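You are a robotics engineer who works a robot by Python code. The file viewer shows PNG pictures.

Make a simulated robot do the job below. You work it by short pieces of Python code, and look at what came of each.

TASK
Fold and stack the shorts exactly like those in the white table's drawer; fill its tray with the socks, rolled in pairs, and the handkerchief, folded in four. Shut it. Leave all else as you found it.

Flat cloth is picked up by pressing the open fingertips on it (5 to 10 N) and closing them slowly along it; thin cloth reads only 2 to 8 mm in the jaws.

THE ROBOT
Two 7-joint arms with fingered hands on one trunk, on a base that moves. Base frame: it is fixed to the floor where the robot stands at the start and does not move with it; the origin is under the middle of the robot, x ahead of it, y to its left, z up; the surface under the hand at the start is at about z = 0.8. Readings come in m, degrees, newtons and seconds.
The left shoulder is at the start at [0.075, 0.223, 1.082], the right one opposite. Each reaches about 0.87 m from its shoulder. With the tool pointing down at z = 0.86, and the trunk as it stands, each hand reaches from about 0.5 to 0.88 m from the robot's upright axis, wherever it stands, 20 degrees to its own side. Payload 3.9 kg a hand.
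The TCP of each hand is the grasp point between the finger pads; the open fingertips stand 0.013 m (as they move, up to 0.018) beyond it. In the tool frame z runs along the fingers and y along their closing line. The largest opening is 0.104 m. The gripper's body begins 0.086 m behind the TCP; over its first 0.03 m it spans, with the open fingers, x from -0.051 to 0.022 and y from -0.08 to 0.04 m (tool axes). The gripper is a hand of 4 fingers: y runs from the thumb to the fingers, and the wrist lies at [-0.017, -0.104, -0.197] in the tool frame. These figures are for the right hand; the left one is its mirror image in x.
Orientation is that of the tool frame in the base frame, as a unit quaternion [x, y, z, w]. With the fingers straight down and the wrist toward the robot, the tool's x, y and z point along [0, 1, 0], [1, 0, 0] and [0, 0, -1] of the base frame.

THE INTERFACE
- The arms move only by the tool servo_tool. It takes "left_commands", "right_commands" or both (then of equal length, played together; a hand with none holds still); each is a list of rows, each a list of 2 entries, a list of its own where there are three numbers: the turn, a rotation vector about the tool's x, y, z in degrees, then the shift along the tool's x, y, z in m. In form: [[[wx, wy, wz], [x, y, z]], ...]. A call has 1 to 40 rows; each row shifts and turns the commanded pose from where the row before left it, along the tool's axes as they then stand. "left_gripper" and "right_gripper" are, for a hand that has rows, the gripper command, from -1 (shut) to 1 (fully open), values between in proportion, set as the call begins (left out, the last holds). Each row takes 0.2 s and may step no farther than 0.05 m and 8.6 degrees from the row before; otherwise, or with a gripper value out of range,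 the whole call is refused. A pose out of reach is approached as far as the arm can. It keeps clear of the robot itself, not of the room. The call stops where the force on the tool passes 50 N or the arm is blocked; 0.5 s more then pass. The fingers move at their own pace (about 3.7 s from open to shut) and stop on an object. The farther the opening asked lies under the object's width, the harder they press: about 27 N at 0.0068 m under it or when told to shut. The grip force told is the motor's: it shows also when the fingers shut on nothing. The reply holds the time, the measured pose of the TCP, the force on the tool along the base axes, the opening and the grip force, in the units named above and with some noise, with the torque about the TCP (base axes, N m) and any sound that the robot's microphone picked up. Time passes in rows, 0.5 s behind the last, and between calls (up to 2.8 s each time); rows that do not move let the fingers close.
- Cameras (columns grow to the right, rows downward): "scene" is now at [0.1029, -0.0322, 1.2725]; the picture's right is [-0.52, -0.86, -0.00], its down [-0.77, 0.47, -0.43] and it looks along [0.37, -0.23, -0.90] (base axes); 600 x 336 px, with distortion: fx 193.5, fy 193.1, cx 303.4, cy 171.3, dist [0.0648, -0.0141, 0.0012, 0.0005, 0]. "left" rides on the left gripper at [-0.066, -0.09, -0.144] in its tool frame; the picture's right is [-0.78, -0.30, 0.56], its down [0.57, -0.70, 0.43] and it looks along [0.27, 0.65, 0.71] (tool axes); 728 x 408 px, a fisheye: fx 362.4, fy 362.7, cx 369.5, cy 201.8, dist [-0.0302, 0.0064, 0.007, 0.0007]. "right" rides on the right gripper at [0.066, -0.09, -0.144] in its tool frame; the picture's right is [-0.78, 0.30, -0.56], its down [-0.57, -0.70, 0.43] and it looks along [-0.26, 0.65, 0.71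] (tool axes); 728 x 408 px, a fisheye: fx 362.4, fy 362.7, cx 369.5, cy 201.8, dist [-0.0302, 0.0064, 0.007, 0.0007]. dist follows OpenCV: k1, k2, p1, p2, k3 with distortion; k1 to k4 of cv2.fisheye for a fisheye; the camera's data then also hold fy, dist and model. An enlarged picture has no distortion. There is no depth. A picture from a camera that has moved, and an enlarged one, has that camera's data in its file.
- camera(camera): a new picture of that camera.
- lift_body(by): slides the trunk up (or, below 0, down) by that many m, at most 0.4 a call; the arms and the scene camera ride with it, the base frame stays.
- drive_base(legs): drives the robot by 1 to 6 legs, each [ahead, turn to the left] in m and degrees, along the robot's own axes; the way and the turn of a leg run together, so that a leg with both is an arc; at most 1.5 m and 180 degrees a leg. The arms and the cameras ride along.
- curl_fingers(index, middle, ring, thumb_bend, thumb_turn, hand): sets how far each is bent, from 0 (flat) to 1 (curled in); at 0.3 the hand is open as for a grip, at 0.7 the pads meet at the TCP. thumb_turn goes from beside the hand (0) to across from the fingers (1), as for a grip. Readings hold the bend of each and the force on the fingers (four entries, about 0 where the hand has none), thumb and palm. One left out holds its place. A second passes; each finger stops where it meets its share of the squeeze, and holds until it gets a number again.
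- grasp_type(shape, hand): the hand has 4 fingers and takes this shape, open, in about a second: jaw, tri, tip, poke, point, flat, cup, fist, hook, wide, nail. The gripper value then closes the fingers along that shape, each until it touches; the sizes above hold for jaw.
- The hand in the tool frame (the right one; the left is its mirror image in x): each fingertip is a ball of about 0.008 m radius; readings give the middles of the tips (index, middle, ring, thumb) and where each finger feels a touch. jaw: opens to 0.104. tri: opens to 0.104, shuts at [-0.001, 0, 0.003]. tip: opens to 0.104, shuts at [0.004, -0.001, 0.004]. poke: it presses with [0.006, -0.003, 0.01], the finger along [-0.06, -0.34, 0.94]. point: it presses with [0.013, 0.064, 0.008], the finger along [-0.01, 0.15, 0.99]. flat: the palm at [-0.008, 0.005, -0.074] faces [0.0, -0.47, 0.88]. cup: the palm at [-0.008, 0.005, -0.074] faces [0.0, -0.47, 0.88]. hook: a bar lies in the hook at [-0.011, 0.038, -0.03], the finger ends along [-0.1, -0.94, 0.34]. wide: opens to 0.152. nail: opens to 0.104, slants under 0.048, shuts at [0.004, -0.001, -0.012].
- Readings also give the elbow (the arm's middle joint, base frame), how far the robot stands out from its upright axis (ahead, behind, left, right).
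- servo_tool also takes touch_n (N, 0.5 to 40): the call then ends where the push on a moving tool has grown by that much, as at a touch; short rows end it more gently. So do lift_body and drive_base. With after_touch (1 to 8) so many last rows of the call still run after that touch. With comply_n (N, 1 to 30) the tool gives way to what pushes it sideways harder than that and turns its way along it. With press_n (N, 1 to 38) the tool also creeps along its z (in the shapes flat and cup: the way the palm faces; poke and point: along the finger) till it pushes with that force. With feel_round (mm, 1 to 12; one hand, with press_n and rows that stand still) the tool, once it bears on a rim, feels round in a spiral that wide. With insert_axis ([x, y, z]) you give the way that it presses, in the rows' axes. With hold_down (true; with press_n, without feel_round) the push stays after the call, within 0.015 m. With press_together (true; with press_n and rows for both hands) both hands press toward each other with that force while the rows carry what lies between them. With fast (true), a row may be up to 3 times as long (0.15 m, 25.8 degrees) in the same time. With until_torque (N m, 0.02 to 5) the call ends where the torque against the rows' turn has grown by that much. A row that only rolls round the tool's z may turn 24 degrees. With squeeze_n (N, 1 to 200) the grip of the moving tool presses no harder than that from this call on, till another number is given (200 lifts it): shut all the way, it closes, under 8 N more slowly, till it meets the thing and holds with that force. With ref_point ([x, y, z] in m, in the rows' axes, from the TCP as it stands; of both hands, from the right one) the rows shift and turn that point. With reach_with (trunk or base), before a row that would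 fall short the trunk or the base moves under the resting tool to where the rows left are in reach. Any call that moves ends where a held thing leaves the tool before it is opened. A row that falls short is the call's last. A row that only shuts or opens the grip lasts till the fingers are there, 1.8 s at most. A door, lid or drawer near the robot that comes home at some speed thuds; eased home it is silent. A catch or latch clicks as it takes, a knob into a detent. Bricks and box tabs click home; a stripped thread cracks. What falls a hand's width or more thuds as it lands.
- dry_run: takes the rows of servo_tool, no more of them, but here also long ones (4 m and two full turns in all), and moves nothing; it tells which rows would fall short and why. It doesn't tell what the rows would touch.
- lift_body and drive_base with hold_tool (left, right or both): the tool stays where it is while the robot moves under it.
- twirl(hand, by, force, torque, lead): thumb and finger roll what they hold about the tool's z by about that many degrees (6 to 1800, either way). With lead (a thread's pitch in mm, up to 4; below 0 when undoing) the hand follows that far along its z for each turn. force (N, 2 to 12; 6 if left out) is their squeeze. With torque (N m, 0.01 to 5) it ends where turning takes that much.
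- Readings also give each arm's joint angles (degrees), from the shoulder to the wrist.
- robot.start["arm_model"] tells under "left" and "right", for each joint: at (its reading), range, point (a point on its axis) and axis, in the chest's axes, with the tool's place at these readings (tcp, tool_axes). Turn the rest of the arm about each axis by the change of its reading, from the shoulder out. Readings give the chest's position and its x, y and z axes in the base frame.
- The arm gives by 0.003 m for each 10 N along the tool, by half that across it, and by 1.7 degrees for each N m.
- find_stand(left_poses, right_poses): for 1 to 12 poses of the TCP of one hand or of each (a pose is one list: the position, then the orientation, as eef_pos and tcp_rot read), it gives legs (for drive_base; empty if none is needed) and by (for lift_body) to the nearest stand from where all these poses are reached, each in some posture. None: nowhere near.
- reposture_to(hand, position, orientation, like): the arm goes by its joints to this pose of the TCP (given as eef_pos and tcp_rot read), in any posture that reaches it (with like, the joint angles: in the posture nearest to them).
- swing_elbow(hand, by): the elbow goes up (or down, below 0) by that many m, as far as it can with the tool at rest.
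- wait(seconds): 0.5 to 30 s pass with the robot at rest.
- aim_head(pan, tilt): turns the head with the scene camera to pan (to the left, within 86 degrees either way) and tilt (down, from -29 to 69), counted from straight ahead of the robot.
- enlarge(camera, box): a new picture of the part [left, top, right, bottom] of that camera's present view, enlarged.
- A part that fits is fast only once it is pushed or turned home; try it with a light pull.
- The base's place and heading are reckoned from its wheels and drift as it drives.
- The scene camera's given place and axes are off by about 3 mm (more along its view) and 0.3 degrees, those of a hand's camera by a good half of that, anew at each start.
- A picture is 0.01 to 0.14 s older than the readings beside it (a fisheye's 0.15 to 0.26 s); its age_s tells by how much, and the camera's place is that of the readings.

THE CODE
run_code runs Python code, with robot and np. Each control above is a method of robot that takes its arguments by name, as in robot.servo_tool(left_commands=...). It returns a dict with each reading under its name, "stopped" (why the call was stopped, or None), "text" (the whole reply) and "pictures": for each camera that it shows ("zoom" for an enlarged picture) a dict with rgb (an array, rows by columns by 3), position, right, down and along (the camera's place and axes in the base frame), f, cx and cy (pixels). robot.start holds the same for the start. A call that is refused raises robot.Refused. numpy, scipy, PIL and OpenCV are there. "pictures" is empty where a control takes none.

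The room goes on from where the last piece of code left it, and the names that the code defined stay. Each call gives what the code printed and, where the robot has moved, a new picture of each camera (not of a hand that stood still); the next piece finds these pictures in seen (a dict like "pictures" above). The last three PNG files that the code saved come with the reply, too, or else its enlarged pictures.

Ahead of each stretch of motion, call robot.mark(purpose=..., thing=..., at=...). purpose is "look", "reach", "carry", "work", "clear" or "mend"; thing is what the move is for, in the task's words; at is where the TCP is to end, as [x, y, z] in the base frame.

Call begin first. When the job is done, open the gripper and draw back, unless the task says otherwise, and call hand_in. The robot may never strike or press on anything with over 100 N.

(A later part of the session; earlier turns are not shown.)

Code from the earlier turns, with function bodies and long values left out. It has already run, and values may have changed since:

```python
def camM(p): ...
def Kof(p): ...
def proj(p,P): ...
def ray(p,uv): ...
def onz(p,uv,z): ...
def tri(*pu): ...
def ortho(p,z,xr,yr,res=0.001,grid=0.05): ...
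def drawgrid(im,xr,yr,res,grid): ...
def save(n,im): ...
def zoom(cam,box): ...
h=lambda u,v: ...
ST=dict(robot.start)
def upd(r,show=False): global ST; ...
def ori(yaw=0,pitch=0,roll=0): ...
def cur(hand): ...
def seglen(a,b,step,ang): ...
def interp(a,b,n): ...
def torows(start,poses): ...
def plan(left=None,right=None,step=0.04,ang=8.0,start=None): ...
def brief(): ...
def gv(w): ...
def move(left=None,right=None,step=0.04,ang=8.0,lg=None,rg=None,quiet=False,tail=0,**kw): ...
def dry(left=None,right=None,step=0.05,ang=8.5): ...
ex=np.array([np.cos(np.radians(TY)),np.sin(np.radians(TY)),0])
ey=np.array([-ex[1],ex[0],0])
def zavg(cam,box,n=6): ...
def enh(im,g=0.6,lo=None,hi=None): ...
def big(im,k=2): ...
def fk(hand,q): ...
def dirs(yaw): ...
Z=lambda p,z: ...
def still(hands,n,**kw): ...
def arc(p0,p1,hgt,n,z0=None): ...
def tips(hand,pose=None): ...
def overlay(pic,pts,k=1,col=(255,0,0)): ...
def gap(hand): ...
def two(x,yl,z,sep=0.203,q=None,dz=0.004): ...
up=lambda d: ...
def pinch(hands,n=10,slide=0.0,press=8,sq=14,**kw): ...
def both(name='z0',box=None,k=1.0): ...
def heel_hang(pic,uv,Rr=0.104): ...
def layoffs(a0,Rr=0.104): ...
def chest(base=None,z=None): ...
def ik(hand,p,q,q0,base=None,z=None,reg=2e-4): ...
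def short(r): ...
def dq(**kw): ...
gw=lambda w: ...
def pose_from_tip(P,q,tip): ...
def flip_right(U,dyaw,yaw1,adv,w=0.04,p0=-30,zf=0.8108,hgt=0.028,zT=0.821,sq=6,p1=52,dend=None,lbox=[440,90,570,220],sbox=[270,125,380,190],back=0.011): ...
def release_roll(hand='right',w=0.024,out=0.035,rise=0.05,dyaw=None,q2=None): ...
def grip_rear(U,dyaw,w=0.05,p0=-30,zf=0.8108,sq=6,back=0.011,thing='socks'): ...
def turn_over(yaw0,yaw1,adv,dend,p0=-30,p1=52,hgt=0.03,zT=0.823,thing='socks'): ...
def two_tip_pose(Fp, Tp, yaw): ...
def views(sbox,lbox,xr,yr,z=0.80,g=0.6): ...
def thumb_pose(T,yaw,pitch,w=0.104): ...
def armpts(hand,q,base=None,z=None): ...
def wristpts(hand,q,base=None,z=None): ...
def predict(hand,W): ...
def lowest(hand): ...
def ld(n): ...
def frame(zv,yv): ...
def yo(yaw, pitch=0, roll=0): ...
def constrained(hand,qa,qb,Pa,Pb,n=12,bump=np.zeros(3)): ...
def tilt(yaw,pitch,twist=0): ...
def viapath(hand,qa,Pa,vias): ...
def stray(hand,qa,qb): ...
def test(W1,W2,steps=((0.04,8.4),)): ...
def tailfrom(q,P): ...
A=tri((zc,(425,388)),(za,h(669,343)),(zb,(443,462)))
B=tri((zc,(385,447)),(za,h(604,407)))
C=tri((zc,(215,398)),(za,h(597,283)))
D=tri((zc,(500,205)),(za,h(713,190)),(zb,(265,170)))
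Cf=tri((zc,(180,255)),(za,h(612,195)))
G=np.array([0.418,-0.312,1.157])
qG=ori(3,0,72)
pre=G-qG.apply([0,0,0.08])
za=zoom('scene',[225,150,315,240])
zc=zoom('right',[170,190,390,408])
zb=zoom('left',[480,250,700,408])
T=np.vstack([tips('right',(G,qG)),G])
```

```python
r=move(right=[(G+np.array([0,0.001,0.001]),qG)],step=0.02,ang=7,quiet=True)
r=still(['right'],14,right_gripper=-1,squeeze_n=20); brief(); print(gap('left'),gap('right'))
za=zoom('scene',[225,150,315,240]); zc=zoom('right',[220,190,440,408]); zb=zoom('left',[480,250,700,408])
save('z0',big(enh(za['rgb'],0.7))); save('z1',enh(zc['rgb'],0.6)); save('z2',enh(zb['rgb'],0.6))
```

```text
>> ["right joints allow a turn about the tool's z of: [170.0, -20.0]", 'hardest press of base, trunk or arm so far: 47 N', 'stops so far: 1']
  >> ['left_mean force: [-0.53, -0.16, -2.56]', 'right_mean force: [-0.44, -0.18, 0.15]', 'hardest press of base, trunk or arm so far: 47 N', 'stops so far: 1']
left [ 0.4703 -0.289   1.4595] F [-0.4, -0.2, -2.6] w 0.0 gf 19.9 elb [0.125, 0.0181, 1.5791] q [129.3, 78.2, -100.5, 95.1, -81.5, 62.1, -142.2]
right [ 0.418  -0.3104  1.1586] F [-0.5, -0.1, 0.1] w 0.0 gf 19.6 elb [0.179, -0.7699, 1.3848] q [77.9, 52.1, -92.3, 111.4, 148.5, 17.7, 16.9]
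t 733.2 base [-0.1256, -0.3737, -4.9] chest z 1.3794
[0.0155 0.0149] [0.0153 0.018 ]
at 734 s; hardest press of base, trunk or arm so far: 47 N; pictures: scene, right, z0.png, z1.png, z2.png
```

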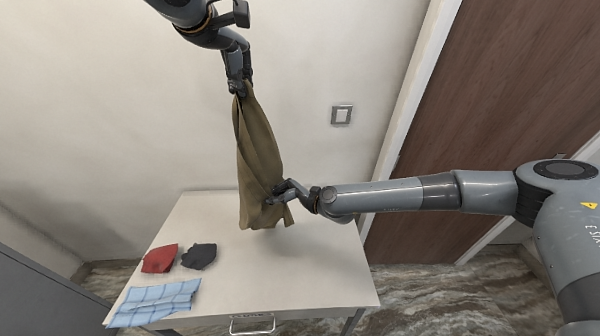

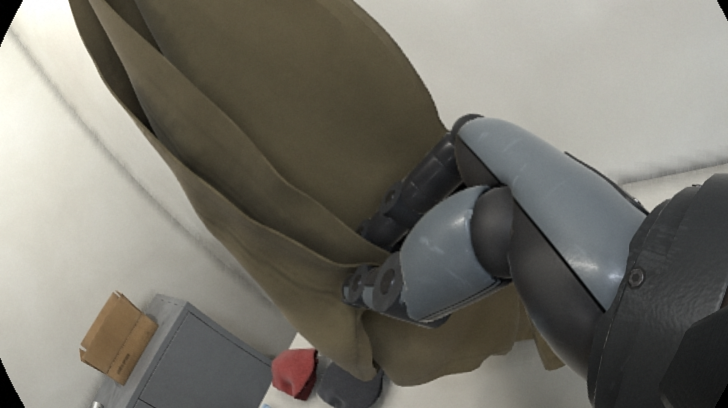

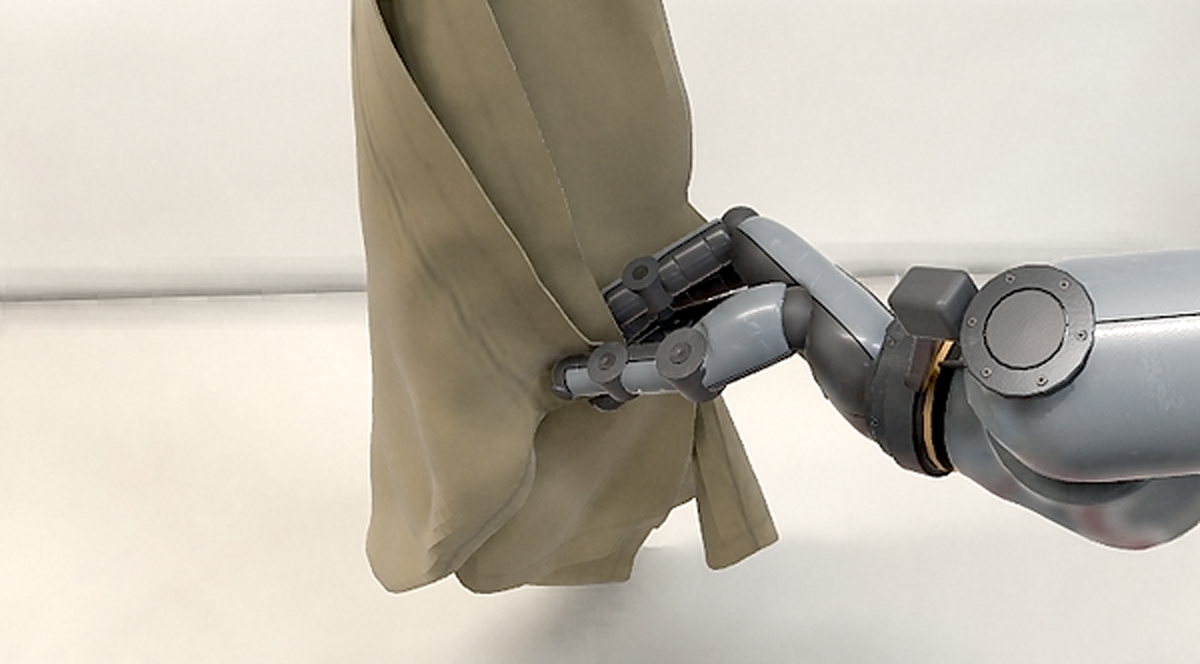

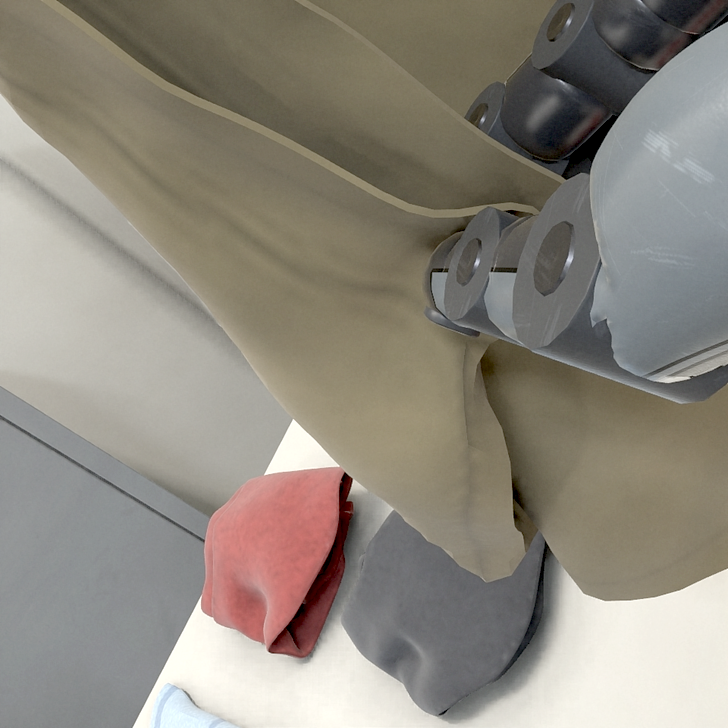

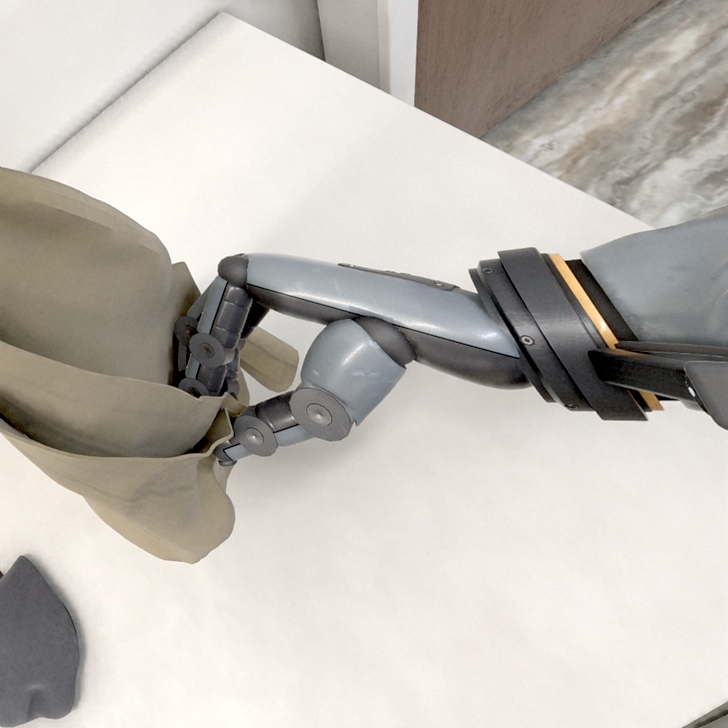

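```python
def T(u,v,z):
    # table frame: u from the front edge, v from the right edge
    return np.array([0.213,-0.67,0])+ex*u+ey*v+np.array([0,0,z])
print(T(0,0.5,0),T(0.59,0,0),ex,ey)
def segd(a,b,c,d):
    s=np.linspace(0,1,8)[:,None]; P=a+(b-a)*s; Q=c+(d-c)*s
    return np.min(np.linalg.norm(P[:,None]-Q[None],axis=2))
def armseg(hand,q,base=None,z=None):
    P,pts,Rm=armpts(hand,q,base,z); w=wristpts(hand,q,base,z)[0]
    return [pts[1],w[0],w[1],w[3],P]
def study(WL,WR,qL0,qR0,base,z,verbose=False):
    qL_,qR_=np.array(qL0,float),np.array(qR0,float); worst=0; cl=9; marg=999
    for (pl_,rl),(pr_,rr) in zip(WL,WR):
        qL_,e1,e2=ik('left',pl_,rl,qL_,base,z); qR_,e3,e4=ik('right',pr_,rr,qR_,base,z); worst=max(worst,e1,e3,e2/300,e4/300)
        a=armseg('left',qL_,base,z); b=armseg('right',qR_,base,z)
        d=min(segd(a[i],a[i+1],b[j],b[j+1]) for i in range(4) for j in range(4)); cl=min(cl,d)
        if verbose: print('  L',qL_.round(0),'R',qR_.round(0),'d',round(d,2),'lowL',round(min(p[2] for p in a[1:4]),2),'lowR',round(min(p[2] for p in b[1:4]),2))
    return round(worst,3),round(cl,2),qL_.round(0),qR_.round(0)
uc=0.245
def laypath(n=5):
    WL=[];WR=[]
    for s in np.linspace(0,1,n):
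        v=0.03+0.49*s; z=1.30-0.475*s
        WL.append((T(uc-0.165,v,z),ori(-88,25,0))); WR.append((T(uc+0.165,v,z),ori(75,5,-20)))
    return WL,WR
WL,WR=laypath()
for base in [(-0.1256,-0.3737,-4.9),(-0.1256,-0.3737,10),(-0.1256,-0.3737,20),(-0.1256,-0.3737,30),(-0.08,-0.36,15)]:
    for z in (1.38,1.25,1.15):
        print(base,z,study(WL,WR,[100,50,-100,110,40,30,60],[70,50,-70,70,140,-40,0],base,z))
```

```text
[ 0.2331 -0.1704  0.    ] [ 0.8025 -0.6937  0.    ] [ 0.9992 -0.0401  0.    ] [0.0401 0.9992 0.    ]
(-0.1256, -0.3737, -4.9) 1.38 (np.float64(0.14), np.float64(0.18), array([  44.,   57., -116.,   65.,   23.,   58.,   20.]), array([  65.,  -16., -108.,   19.,   89.,   -1.,  -26.]))
(-0.1256, -0.3737, -4.9) 1.25 (np.float64(0.081), np.float64(0.1), array([  68.,   77., -131.,   94.,   24.,   52.,   22.]), array([ 74., -14., -90.,  21.,  90., -12., -37.]))
(-0.1256, -0.3737, -4.9) 1.15 (np.float64(0.052), np.float64(0.07), array([  91.,   89., -145.,  106.,   16.,   51.,   32.]), array([ 82., -13., -77.,  21.,  90., -23., -43.]))
(-0.1256, -0.3737, 10) 1.38 (np.float64(0.092), np.float64(0.2), array([  55.,   36., -128.,   49.,   26.,   63.,   27.]), array([  62.,   -3., -102.,   20.,   89.,   -2.,  -26.]))
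(-0.1256, -0.3737, 10) 1.25 (np.float64(0.035), np.float64(0.13), array([  73.,   57., -128.,   83.,   19.,   53.,   32.]), array([ 70.,  -1., -77.,  21.,  91., -19., -45.]))
(-0.1256, -0.3737, 10) 1.15 (np.float64(0.01), np.float64(0.05), array([  87.,   68., -132.,   96.,   15.,   52.,   40.]), array([ 78.,   1., -69.,  21.,  90., -32., -47.]))
(-0.1256, -0.3737, 20) 1.38 (np.float64(0.06), np.float64(0.21), array([  55.,   16., -143.,   26.,   36.,   73.,   33.]), array([ 58.,   6., -85.,  21.,  90.,  -6., -40.]))
(-0.1256, -0.3737, 20) 1.25 (np.float64(0.007), np.float64(0.13), array([  76.,   42., -129.,   72.,   20.,   57.,   36.]), array([ 67.,   9., -68.,  21.,  91., -25., -51.]))
(-0.1256, -0.3737, 20) 1.15 (np.float64(0.0), np.float64(0.06), array([  88.,   53., -129.,   87.,   15.,   55.,   44.]), array([ 77.,  29., -89.,  52.,  90., -25., -21.]))
(-0.1256, -0.3737, 30) 1.38 (np.float64(0.032), np.float64(0.14), array([  55.,    5., -145.,   17.,   32.,   73.,   37.]), array([ 53.,  15., -63.,  21.,  90., -12., -56.]))
(-0.1256, -0.3737, 30) 1.25 (np.float64(0.0), np.float64(0.13), array([  78.,   25., -132.,   58.,   22.,   64.,   40.]), array([ 61.,  37., -82.,  53.,  74., -18., -15.]))
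(-0.1256, -0.3737, 30) 1.15 (np.float64(0.0), np.float64(0.06), array([  90.,   36., -129.,   76.,   18.,   60.,   46.]), array([ 70.,  50., -87.,  70.,  72., -23.,  -3.]))
(-0.08, -0.36, 15) 1.38 (np.float64(0.041), np.float64(0.21), array([  56.,   37., -126.,   59.,   21.,   56.,   25.]), array([ 58.,   1., -85.,  21.,  90.,  -7., -42.]))
(-0.08, -0.36, 15) 1.25 (np.float64(0.0), np.float64(0.14), array([  73.,   56., -127.,   89.,   15.,   48.,   32.]), array([ 65.,  17., -81.,  45.,  74., -21., -22.]))
(-0.08, -0.36, 15) 1.15 (np.float64(0.0), np.float64(0.09), array([  87.,   67., -130.,  103.,   11.,   47.,   41.]), array([ 74.,  30., -85.,  65.,  70., -27.,  -6.]))
at 734 s; hardest press of base, trunk or arm so far: 47 N; pictures: none, as the robot has not moved
```

```python
B=(-0.08,-0.365,18)
for base,z in [((-0.1256,-0.3737,-4.9),1.38),(B,1.38),(B,1.25)]:
    print(base,z); study(WL,WR,[100,50,-100,110,40,30,60],[70,50,-70,70,140,-40,0],base,z,True)
pL,qL=cur('left'); pR,qR=cur('right')
SL=[((0.46,-0.29,1.45),ori(40,8,0)),((0.45,-0.30,1.43),ori(95,0,0)),((0.43,-0.32,1.41),ori(150,-10,0)),((0.40,-0.38,1.39),ori(200,-3,0)),((0.35,-0.48,1.37),ori(240,15,0)),(T(uc-0.16,0.07,1.35),ori(270,25,0))]
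SR=[((0.43,-0.38,1.18),ori(5,0,65)),((0.45,-0.47,1.21),ori(10,0,55)),((0.48,-0.55,1.27),ori(18,0,40)),((0.53,-0.63,1.32),ori(35,0,20)),((0.59,-0.65,1.35),ori(58,3,0)),(T(uc+0.16,0.07,1.35),ori(75,5,-20))]
print([round(float(np.linalg.norm(np.array(a[0])-np.array(b[0]))),3) for a,b in zip(SL,SR)], np.linalg.norm(pL-pR))
study(SL,SR,ST['left_joint angles'],ST['right_joint angles'],None,None,True)
print(dq(left=SL,right=SR)[:400])
```

```text
(-0.1256, -0.3737, -4.9) 1.38
  L [ 114.   41. -104.  112.   43.    0.   68.] R [ 89.  48. -65.  44. 121. -69. -76.] d 0.18 lowL 1.38 lowR 1.44
  L [  88.   58. -103.  124.   28.   -0.   55.] R [ 82.  42. -73.  58. 116. -49. -65.] d 0.26 lowL 1.27 lowR 1.32
  L [  69.   70. -107.  120.   21.   13.   39.] R [ 78.  17. -75.  39. 111. -39. -67.] d 0.28 lowL 1.16 lowR 1.21
  L [  56.   71. -112.  102.   20.   33.   27.] R [ 69.  -6. -67.  21.  91. -24. -65.] d 0.26 lowL 1.05 lowR 1.1
  L [  44.   57. -116.   65.   23.   58.   20.] R [  65.  -16. -108.   19.   89.   -1.  -26.] d 0.25 lowL 0.93 lowR 1.03
(-0.08, -0.365, 18) 1.38
  L [124.  13. -99.  98.  46.   9.  70.] R [ 69. 105. -65.  88. 135. -58. -71.] d 0.2 lowL 1.38 lowR 1.44
  L [  99.   27. -103.  111.   32.    5.   56.] R [ 66.  95. -73. 101. 119. -35. -55.] d 0.28 lowL 1.27 lowR 1.32
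  L [  83.   39. -113.  110.   24.   15.   42.] R [ 61.  73. -79.  97.  84. -22. -26.] d 0.27 lowL 1.16 lowR 1.21
  L [  72.   42. -122.   93.   21.   33.   32.] R [ 54.  43. -78.  72.  62. -19. -14.] d 0.27 lowL 1.05 lowR 1.09
  L [  58.   33. -129.   55.   23.   59.   26.] R [ 57.   4. -82.  21.  90.  -8. -44.] d 0.27 lowL 0.93 lowR 0.98
(-0.08, -0.365, 18) 1.25
  L [ 144.   18. -104.   91.   43.   26.   91.] R [ 82. 100. -57.  77. 127. -77. -62.] d 0.14 lowL 1.38 lowR 1.36
  L [ 120.   35. -104.  113.   33.   15.   74.] R [ 74.  97. -63.  99. 120. -52. -49.] d 0.23 lowL 1.26 lowR 1.32
  L [ 102.   48. -112.  120.   24.   18.   58.] R [ 70.  82. -72. 104.  94. -35. -28.] d 0.27 lowL 1.15 lowR 1.21
  L [  88.   55. -122.  111.   17.   31.   44.] R [ 63.  56. -76.  89.  66. -29.  -9.] d 0.27 lowL 1.04 lowR 1.09
  L [  74.   52. -128.   86.   16.   50.   33.] R [ 63.  22. -81.  51.  67. -21. -13.] d 0.27 lowL 0.93 lowR 0.97
[0.286, 0.278, 0.274, 0.29, 0.295, 0.32] 0.3061601868303584
  L [ 139.   56. -110.   84.  -87.   93.  -92.] R [ 85.  63. -96. 114. 149.   7.  17.] d 0.29 lowL 1.59 lowR 1.23
  L [ 138.   34. -132.   56.  -56.  113.  -59.] R [ 88.  74. -94. 109. 146. -14.  14.] d 0.28 lowL 1.58 lowR 1.28
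  L [ 138.   32. -145.   56.  -20.  113.   -8.] R [ 96.  76. -92.  97. 141. -37.   9.] d 0.27 lowL 1.57 lowR 1.38
  L [ 134.   32. -145.   60.    5.  104.   44.] R [ 99.  65. -87.  69. 137. -64. -15.] d 0.29 lowL 1.55 lowR 1.46
  L [ 139.   40. -143.   89.   31.   70.   69.] R [100.  46. -78.  36. 130. -78. -51.] d 0.28 lowL 1.49 lowR 1.49
  L [ 128.   48. -115.  114.   45.   13.   73.] R [ 98.  48. -75.  46. 128. -68. -71.] d 0.19 lowL 1.43 lowR 1.48
every row is in reach
at 734 s; hardest press of base, trunk or arm so far: 47 N; pictures: scene
```

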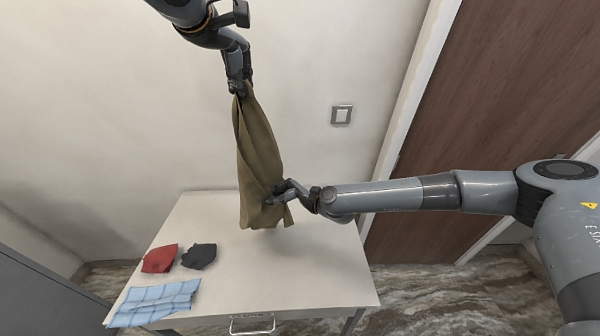

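```python
robot.mark(purpose='work',thing='shorts',at=[0.53,-0.64,1.34])
SL4=SL[:4]; SR4=SR[:3]+[((0.53,-0.645,1.35),ori(35,0,20))]
r=move(left=SL4,right=SR4,step=0.035,ang=8.2,tail=2)
print(gap('left'),gap('right'),np.linalg.norm(cur('left')[0]-cur('right')[0]))
ps=robot.camera(camera='scene')['pictures']['scene']; save('z0',big(enh(ps['rgb'],0.7)))
```

```text
>> ['left_mean force: [-0.15, -0.3, -1.57]', 'right_mean force: [-0.42, 0.28, -1.47]', "left joints allow a turn about the tool's z of: [20.0, -110.0]", "right joints allow a turn about the tool's z of: [130.0, -30.0]", 'hardest press of base, trunk or arm so far: 47 N', 'stops so far: 1']
left [ 0.4008 -0.3796  1.389 ] F [-0.2, -0.2, -1.6] w 0.0 gf 20.2 elb [0.2159, -0.1569, 1.578] q [125.8, 37.7, -127.0, 57.6, -8.6, 105.3, 52.2]
right [ 0.529  -0.6451  1.3501] F [-0.3, 0.3, -1.5] w 0.0 gf 19.9 elb [0.142, -0.7941, 1.4881] q [96.0, 65.5, -78.2, 66.5, 131.9, -69.8, -13.3]
t 741.0 base [-0.1256, -0.3737, -4.9] chest z 1.3815
[0.0155 0.0157] [0.0156 0.0153] 0.29738644891790217
at 741 s; hardest press of base, trunk or arm so far: 47 N; pictures: scene, right, left, z0.png
```

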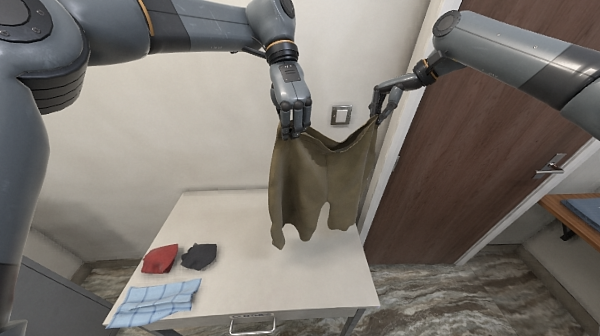

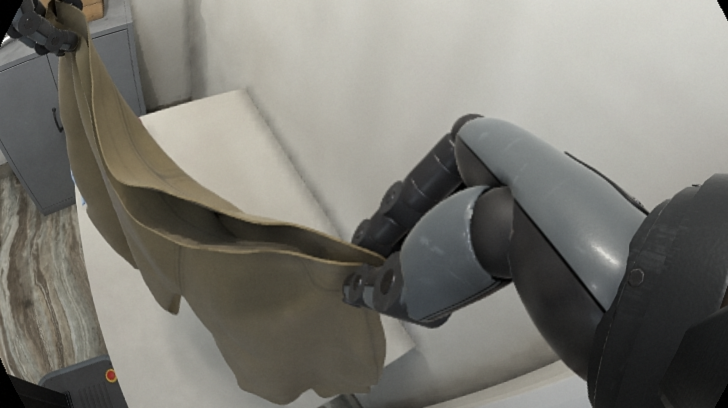

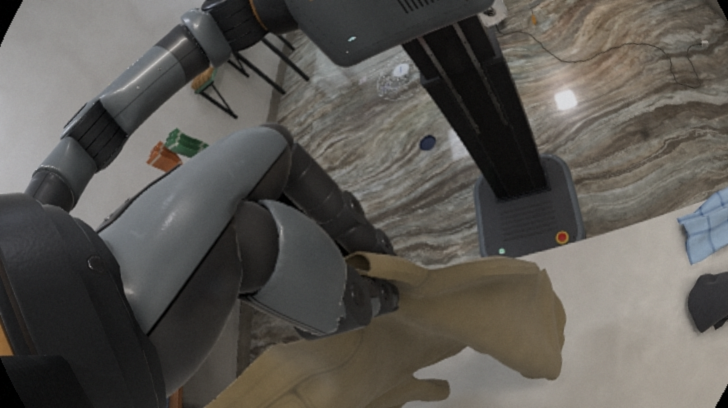

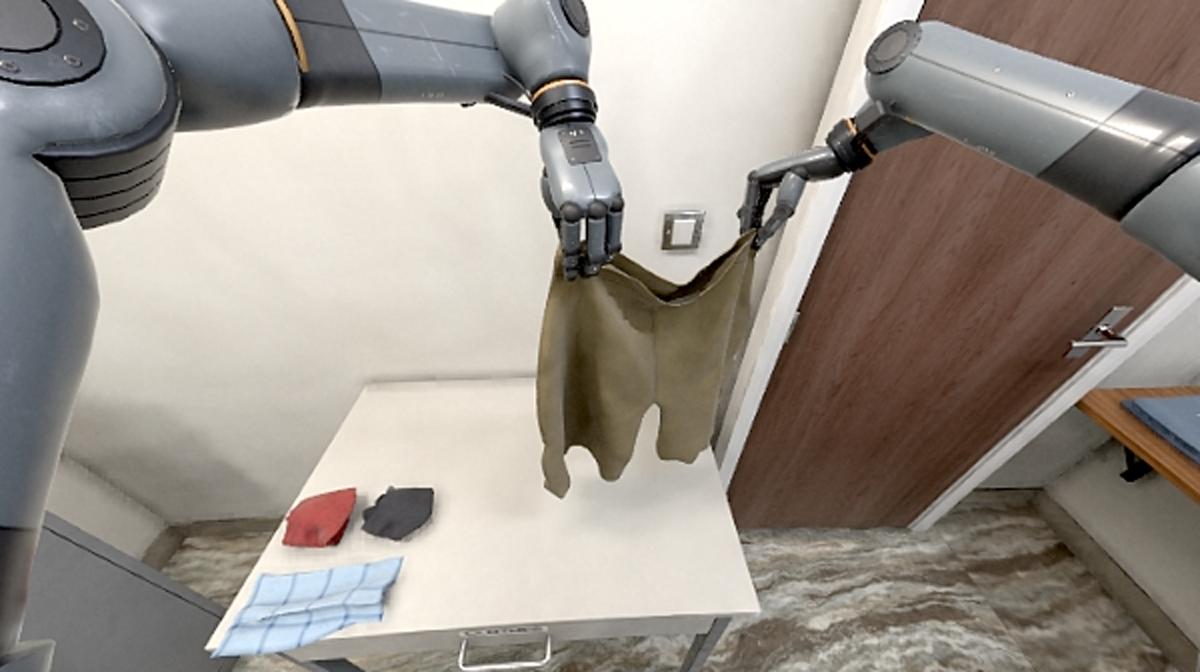

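```python
za=zoom('scene',[255,105,395,255]); zc=zoom('right',[30,20,410,400])
save('z0',big(enh(za['rgb'],0.7))); save('z1',enh(zc['rgb'],0.6))
```

```text
at 744 s; hardest press of base, trunk or arm so far: 47 N; pictures: z0.png, z1.png
```

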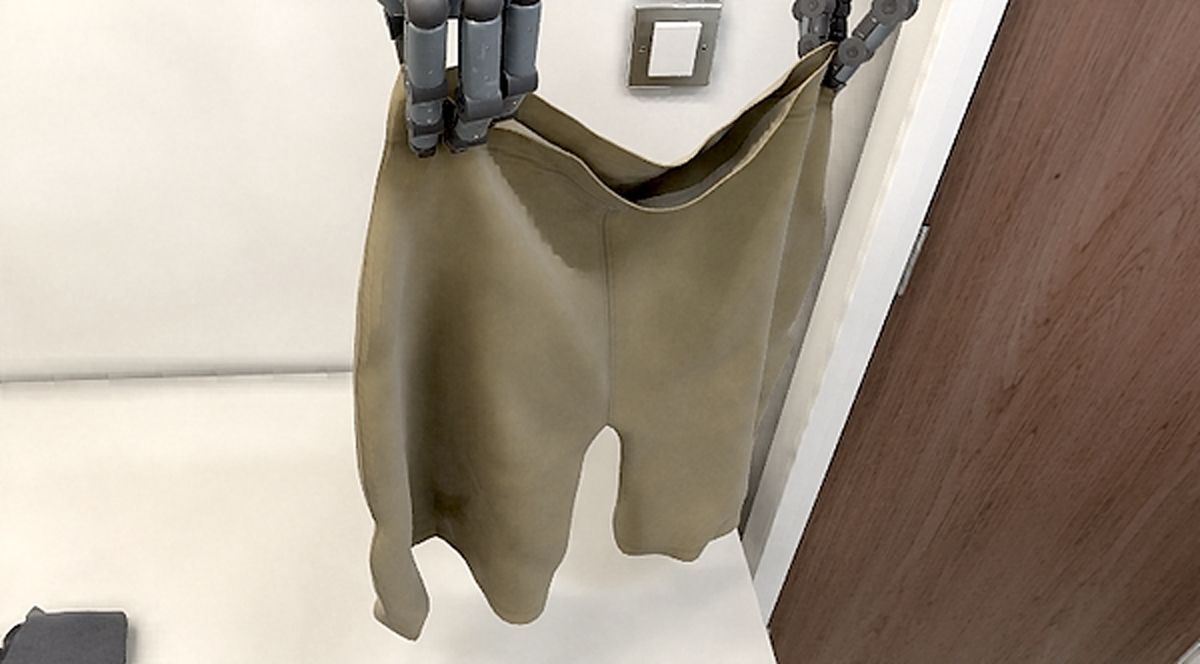

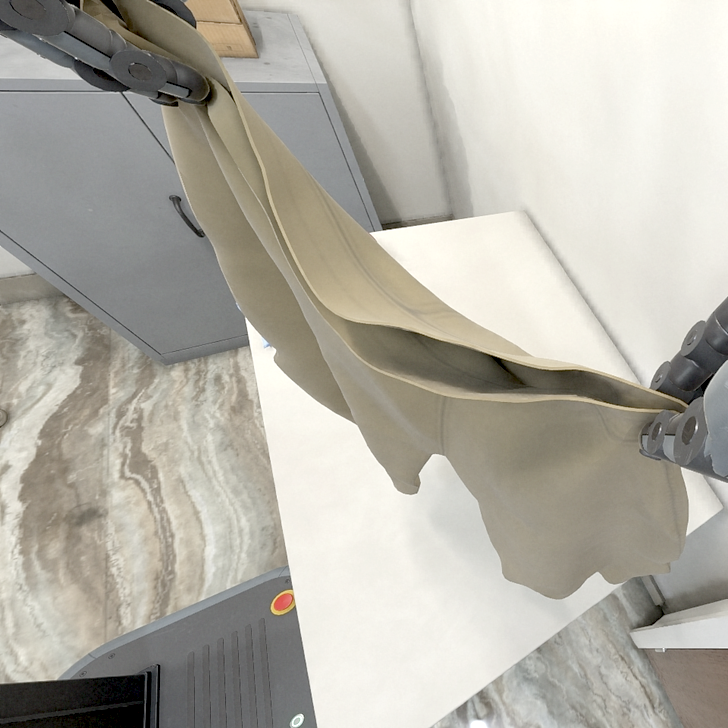

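```python
for n,a,c_ in [('crotch',(608,427),(437,456)),('inA',(625,553),(505,575)),('inB',(530,622),(412,492)),('wmid',(660,209),(455,397)),('wfar',(675,166),(345,318)),('wnearL',(590,168),(300,290)),('wnearR',(790,110),(590,401))]:
    X,e=tri((za,h(*a)),(zc,c_)); print(n,X.round(3),e)
```

```text
crotch [ 0.438 -0.499  1.105] [0.0002, 0.0002]
inA [ 0.462 -0.565  0.871] [0.0293, 0.0293]
inB [ 0.393 -0.439  0.91 ] [0.0014, 0.0014]
wmid [ 0.469 -0.535  1.273] [0.0113, 0.0113]
wfar [ 0.433 -0.52   1.336] [0.0012, 0.0012]
wnearL [ 0.425 -0.477  1.332] [0.0125, 0.0125]
wnearR [ 0.509 -0.614  1.331] [0.0024, 0.0024]
at 744 s; hardest press of base, trunk or arm so far: 47 N; pictures: none, as the robot has not moved
```

```python
PL0=T(uc-0.162,0.06,1.32); PR0=T(uc+0.162,0.06,1.32)
robot.mark(purpose='carry',thing='shorts',at=PR0.round(3).tolist())
WL=[((0.35,-0.48,1.36),ori(240,12,0)),(PL0,ori(270,15,0))]; WR=[((0.59,-0.665,1.34),ori(60,3,0)),(PR0,ori(82,3,-8))]
print(dq(left=WL,right=WR)[:200],[np.linalg.norm(np.array(a[0])-np.array(b[0])).round(3) for a,b in zip(WL,WR)])
study(WL,WR,ST['left_joint angles'],ST['right_joint angles'],None,None,True)
```

```text
right hand would fall short: row 5, 6, 7 (row 5: the arm is stretched; short by 0.01 m and 4.0 degrees; no clear posture reaches the last pose from here; it does with the base 0.1 m ahead and 0.0 to t [np.float64(0.304), np.float64(0.324)]
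  L [ 128.   47. -126.   87.   11.   65.   82.] R [ 97.  43. -69.  30. 123. -82. -55.] d 0.27 lowL 1.48 lowR 1.47
  L [ 131.   40. -119.  105.   21.   18.  100.] R [ 92.  31. -36.  21.  93. -89. -78.] d 0.13 lowL 1.43 lowR 1.45
at 744 s; hardest press of base, trunk or arm so far: 47 N; pictures: scene
```

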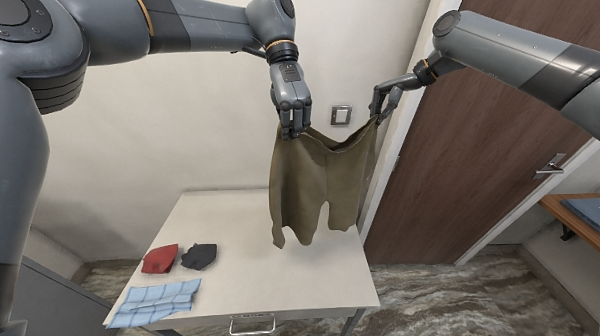

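```python
r=move(left=WL[:1],right=[((0.585,-0.665,1.34),ori(58,5,-5))],step=0.035,ang=8.2,quiet=True)
r=upd(robot.drive_base(legs=[[0.045,23]],hold_tool='both')); print(r['stopped']); brief()
WL=[(PL0,ori(270,20,0))]; WR=[(PR0,ori(82,3,-8))]
t=dq(left=WL,right=WR); print(t[:200]); study(WL,WR,ST['left_joint angles'],ST['right_joint angles'],None,None,True)
if 'every' in t:
    r=move(left=WL,right=WR,step=0.03,ang=7,tail=3)
print(gap('left'),gap('right'),np.linalg.norm(cur('left')[0]-cur('right')[0]))
ps=robot.camera(camera='scene')['pictures']['scene']; save('z0',big(enh(ps['rgb'],0.7)))
```

```text
>> ["left joints allow a turn about the tool's z of: [80.0, -80.0]", "right joints allow a turn about the tool's z of: [160.0, -10.0]", 'hardest press of base, trunk or arm so far: 47 N', 'stops so far: 1']
None
left [ 0.3503 -0.4798  1.3602] F [0.0, -0.3, -1.4] w 0.0 gf 19.9 elb [0.1819, -0.125, 1.5611] q [125.8, 18.9, -110.0, 68.9, 10.3, 71.5, 84.1]
right [ 0.5861 -0.6639  1.3402] F [-0.5, 0.4, -1.4] w 0.0 gf 20.3 elb [0.174, -0.8031, 1.4899] q [82.2, 109.9, -73.1, 91.7, 131.6, -63.4, -43.6]
t 753.2 base [-0.0798, -0.3667, 18.4] chest z 1.3812
every row is in reach
  L [ 126.   17. -101.   93.   17.   20.   99.] R [ 81.  94. -71.  73. 136. -77. -68.] d 0.18 lowL 1.42 lowR 1.47
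  >> ['left_mean force: [1.03, -0.81, -1.29]', 'right_mean force: [-0.92, 0.06, -1.45]', "left joints allow a turn about the tool's z of: [40.0, -60.0]", "right joints allow a turn about the tool's z of: [240.0, -40.0]", 'hardest press of base, trunk or arm so far: 47 N', 'stops so far: 1']
left [ 0.2985 -0.6122  1.321 ] F [0.6, -0.3, -1.1] w 0.0 gf 20.1 elb [0.1821, -0.1371, 1.5611] q [125.9, 17.2, -100.9, 93.1, 17.5, 20.2, 98.3]
right [ 0.6215 -0.6252  1.3195] F [-0.9, 0.2, -1.5] w 0.0 gf 20.0 elb [0.2479, -0.7652, 1.474] q [81.6, 93.0, -70.5, 73.2, 135.1, -76.9, -67.6]
t 755.1 base [-0.0799, -0.3668, 18.3] chest z 1.381
[0.0155 0.0157] [0.0156 0.0153] 0.32326498418480165
at 755 s; hardest press of base, trunk or arm so far: 47 N; pictures: scene, right, left, z0.png
```

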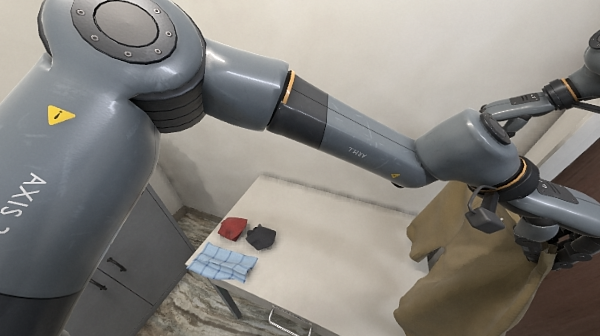

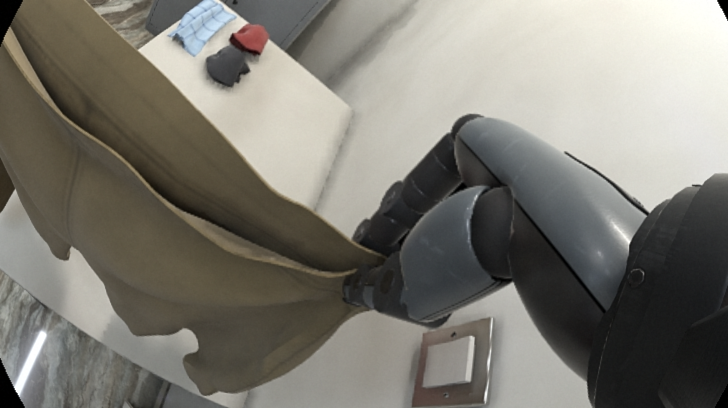

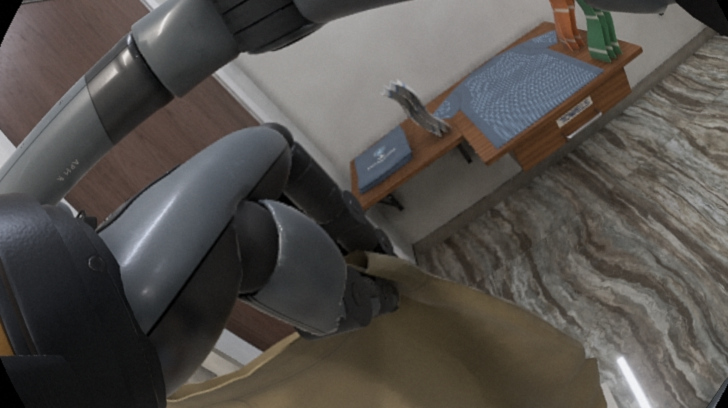

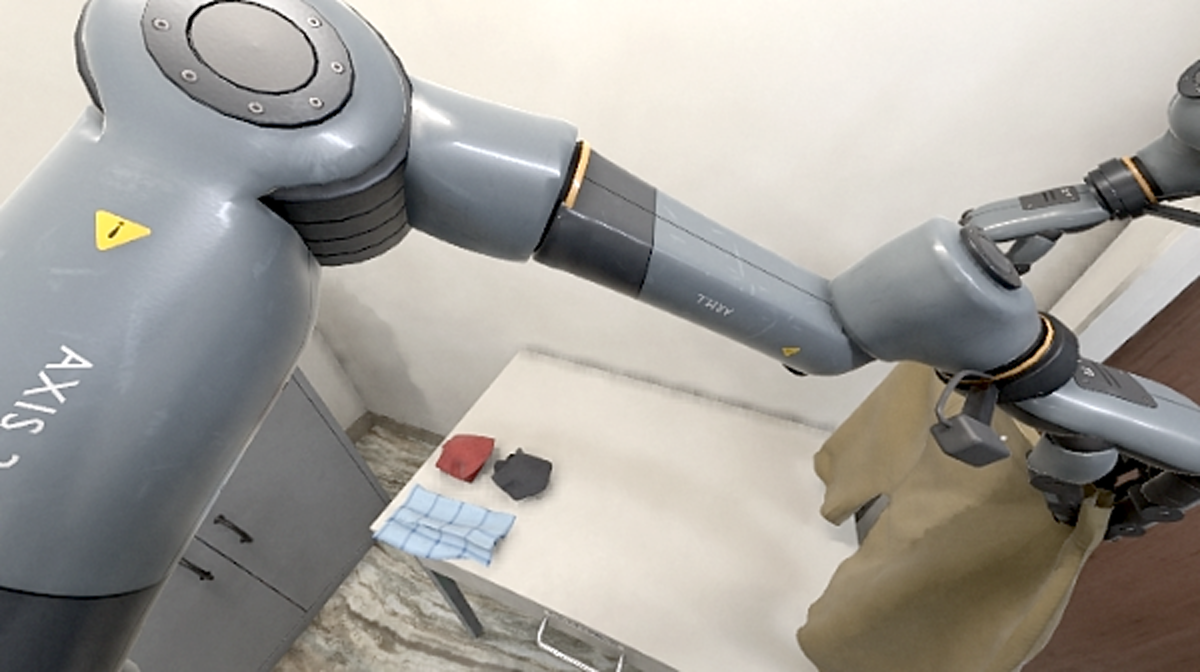

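```python
robot.mark(purpose='look',thing='shorts',at=PR0.round(3).tolist())
r=upd(robot.aim_head(pan=-28,tilt=58))
ps=robot.camera(camera='scene')['pictures']['scene']; save('z0',big(enh(ps['rgb'],0.7)))
zc=zoom('right',[0,100,400,408]); save('z1',enh(zc['rgb'],0.6))
```

```text
at 758 s; hardest press of base, trunk or arm so far: 47 N; pictures: scene, z0.png, z1.png
```

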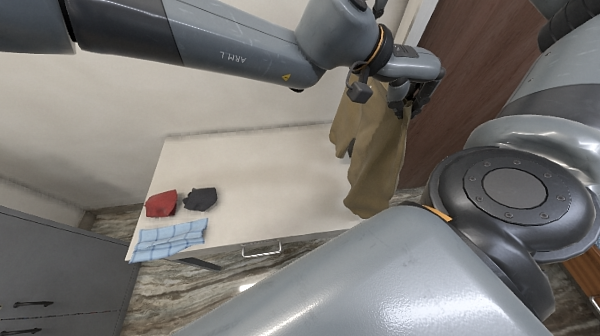

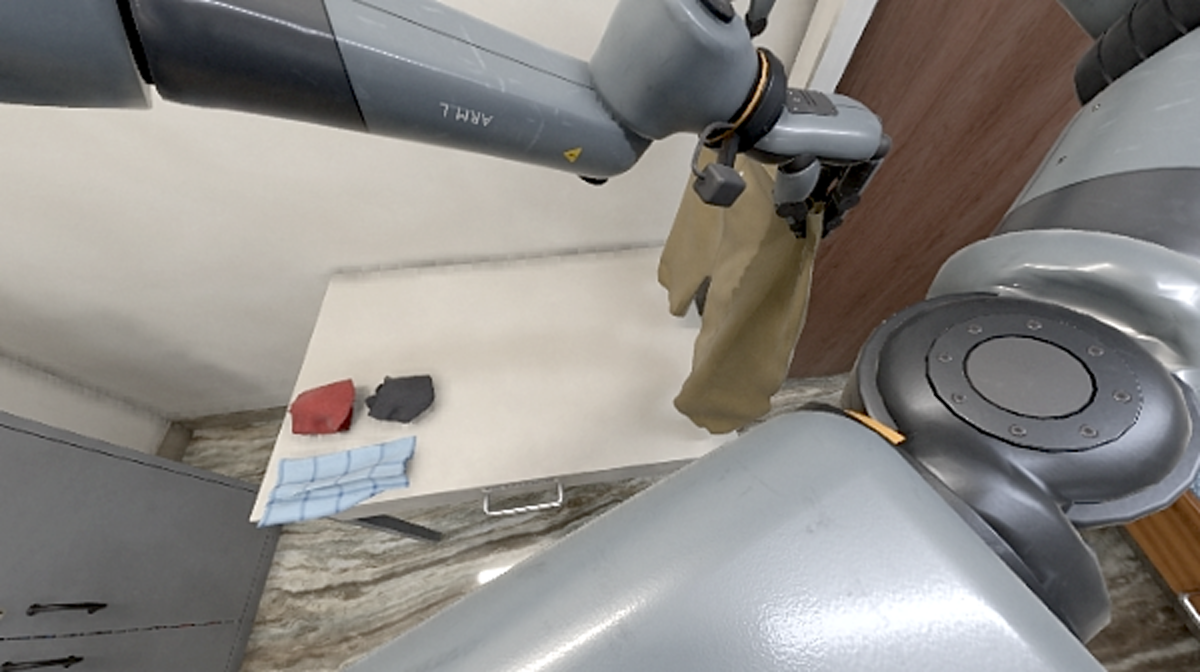

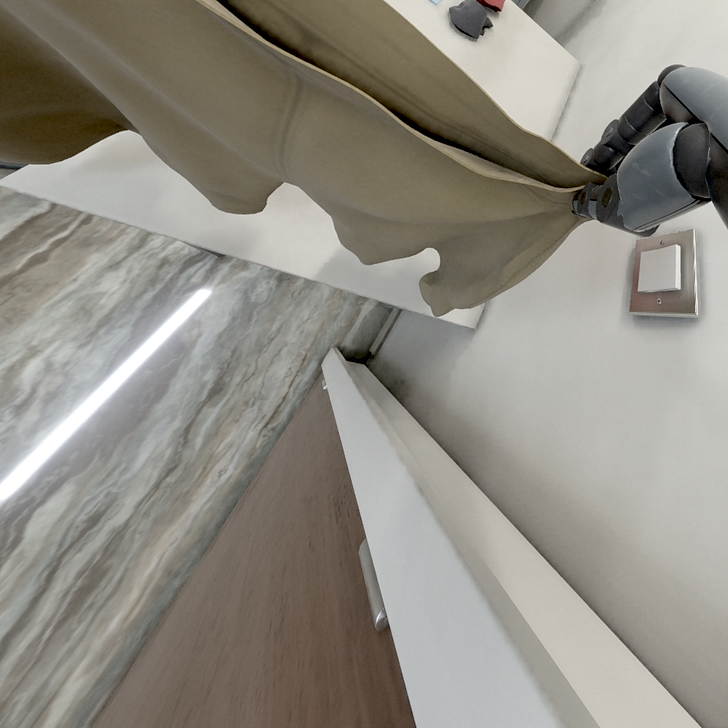

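```python
hw=0.1645
def lay(v,z,pl=22,orr=(80,3,-10)): return (T(uc-hw,v,z),ori(270,pl,0)),(T(uc+hw,v,z),ori(*orr))
pts=[lay(0.06,1.285),lay(0.09,1.245),lay(0.30,1.06,25,(78,3,-15))]
WL=[p[0] for p in pts]; WR=[p[1] for p in pts]
t=dq(left=WL,right=WR); print(t[:200])
robot.mark(purpose='work',thing='shorts',at=T(uc+hw,0.55,0.83).round(3).tolist())
if 'every' in t:
    r=move(left=WL,right=WR,step=0.02,ang=7)
print(gap('left'),gap('right'))
ps=robot.camera(camera='scene')['pictures']['scene']; save('z0',big(enh(ps['rgb'],0.7)))
```

```text
every row is in reach
  >> ["left joints allow a turn about the tool's z of: [280.0, -180.0]", "right joints allow a turn about the tool's z of: [0.0, -90.0]", 'hardest press of base, trunk or arm so far: 47 N', 'stops so far: 1']
left [ 0.3055 -0.3729  1.0608] F [1.2, -0.3, -0.4] w 0.0 gf 19.8 elb [0.1502, 0.0579, 1.3581] q [77.0, 42.3, -108.2, 103.7, -1.7, 23.4, 61.9]
right [ 0.6345 -0.3843  1.0612] F [-1.2, 0.3, -0.9] w 0.0 gf 19.9 elb [0.328, -0.686, 1.403] q [74.7, 67.6, -92.4, 89.8, 105.8, -23.4, -38.1]
t 765.5 base [-0.0799, -0.3668, 18.3] chest z 1.3815
[0.0155 0.0157] [0.0156 0.0153]
at 766 s; hardest press of base, trunk or arm so far: 47 N; pictures: scene, right, left, z0.png
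```

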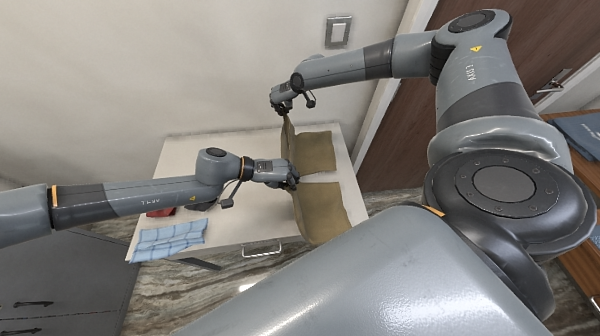

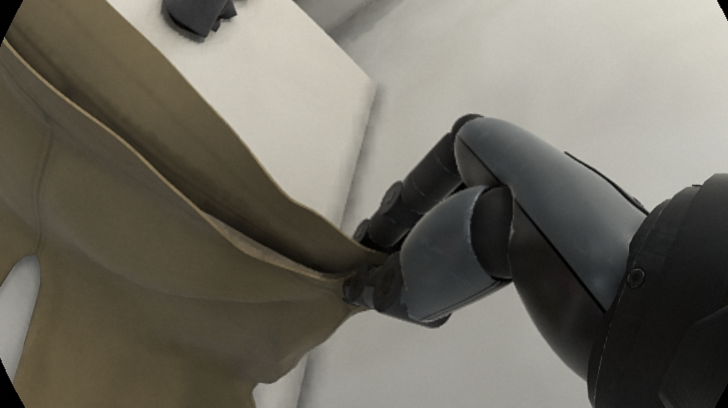

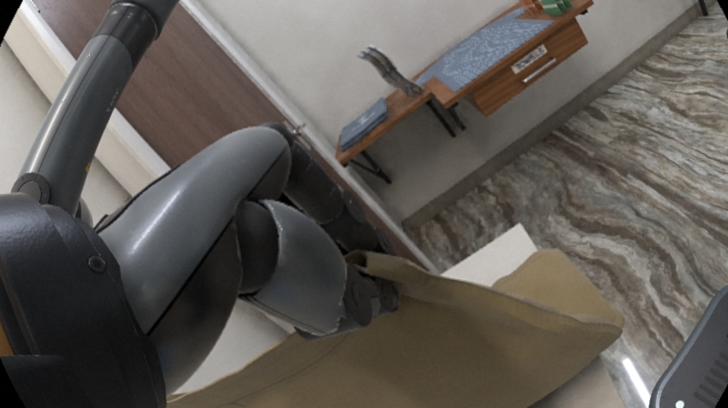

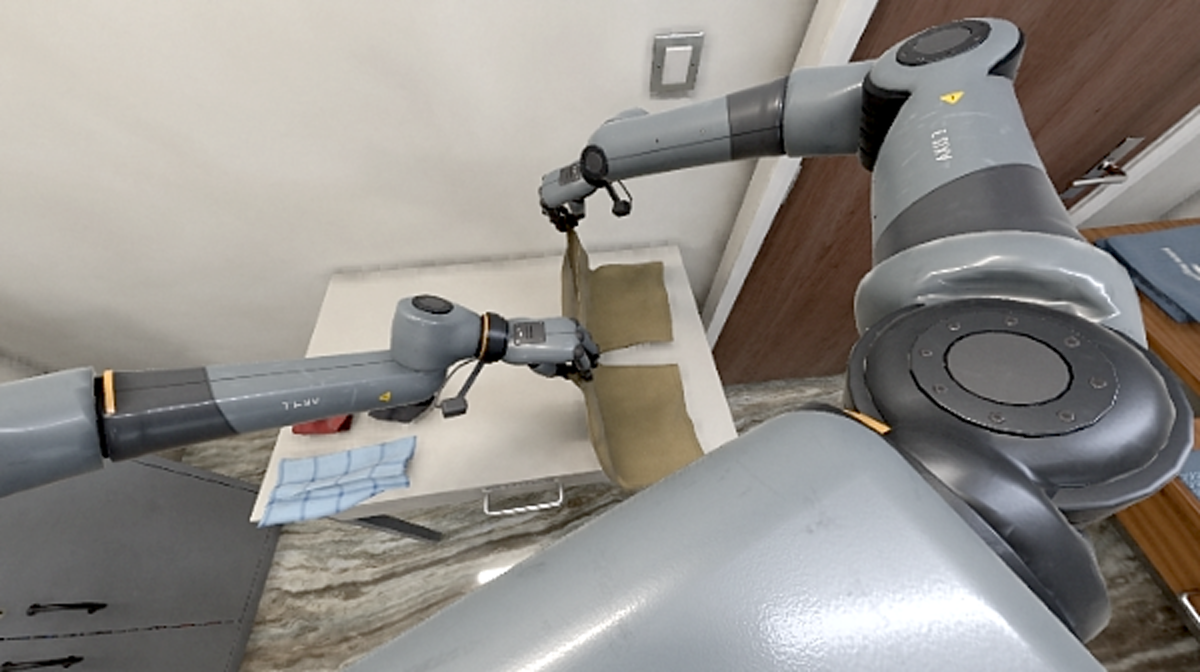

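```python
za=zoom('scene',[255,110,385,255]); save('z0',big(enh(za['rgb'],0.7))); save('z1',enh(ortho(za,0.80,(0.12,0.84),(-0.72,-0.25),0.001,0.05),0.7))
pts=[lay(0.485,0.875,28,(76,3,-20)),lay(0.53,0.835,28,(76,3,-20))]
WL=[p[0] for p in pts]; WR=[p[1] for p in pts]
for z in (1.25,1.2): study(WL,WR,ST['left_joint angles'],ST['right_joint angles'],None,z,True)
```

```text
L [  68.   57. -111.   91.   -1.   49.   47.] R [ 69.  36. -88.  68.  65. -23.  -2.] d 0.27 lowL 0.96 lowR 1.02
  L [  64.   55. -112.   80.   -0.   57.   42.] R [ 68.  22. -89.  50.  73. -21. -11.] d 0.27 lowL 0.92 lowR 0.98
  L [  73.   62. -111.   97.   -2.   49.   52.] R [ 74.  41. -89.  75.  67. -26.  -0.] d 0.27 lowL 0.96 lowR 1.02
  L [  69.   61. -112.   88.   -2.   56.   47.] R [ 73.  28. -90.  60.  70. -24.  -4.] d 0.27 lowL 0.92 lowR 0.98
at 766 s; hardest press of base, trunk or arm so far: 47 N; pictures: z0.png, z1.png
```

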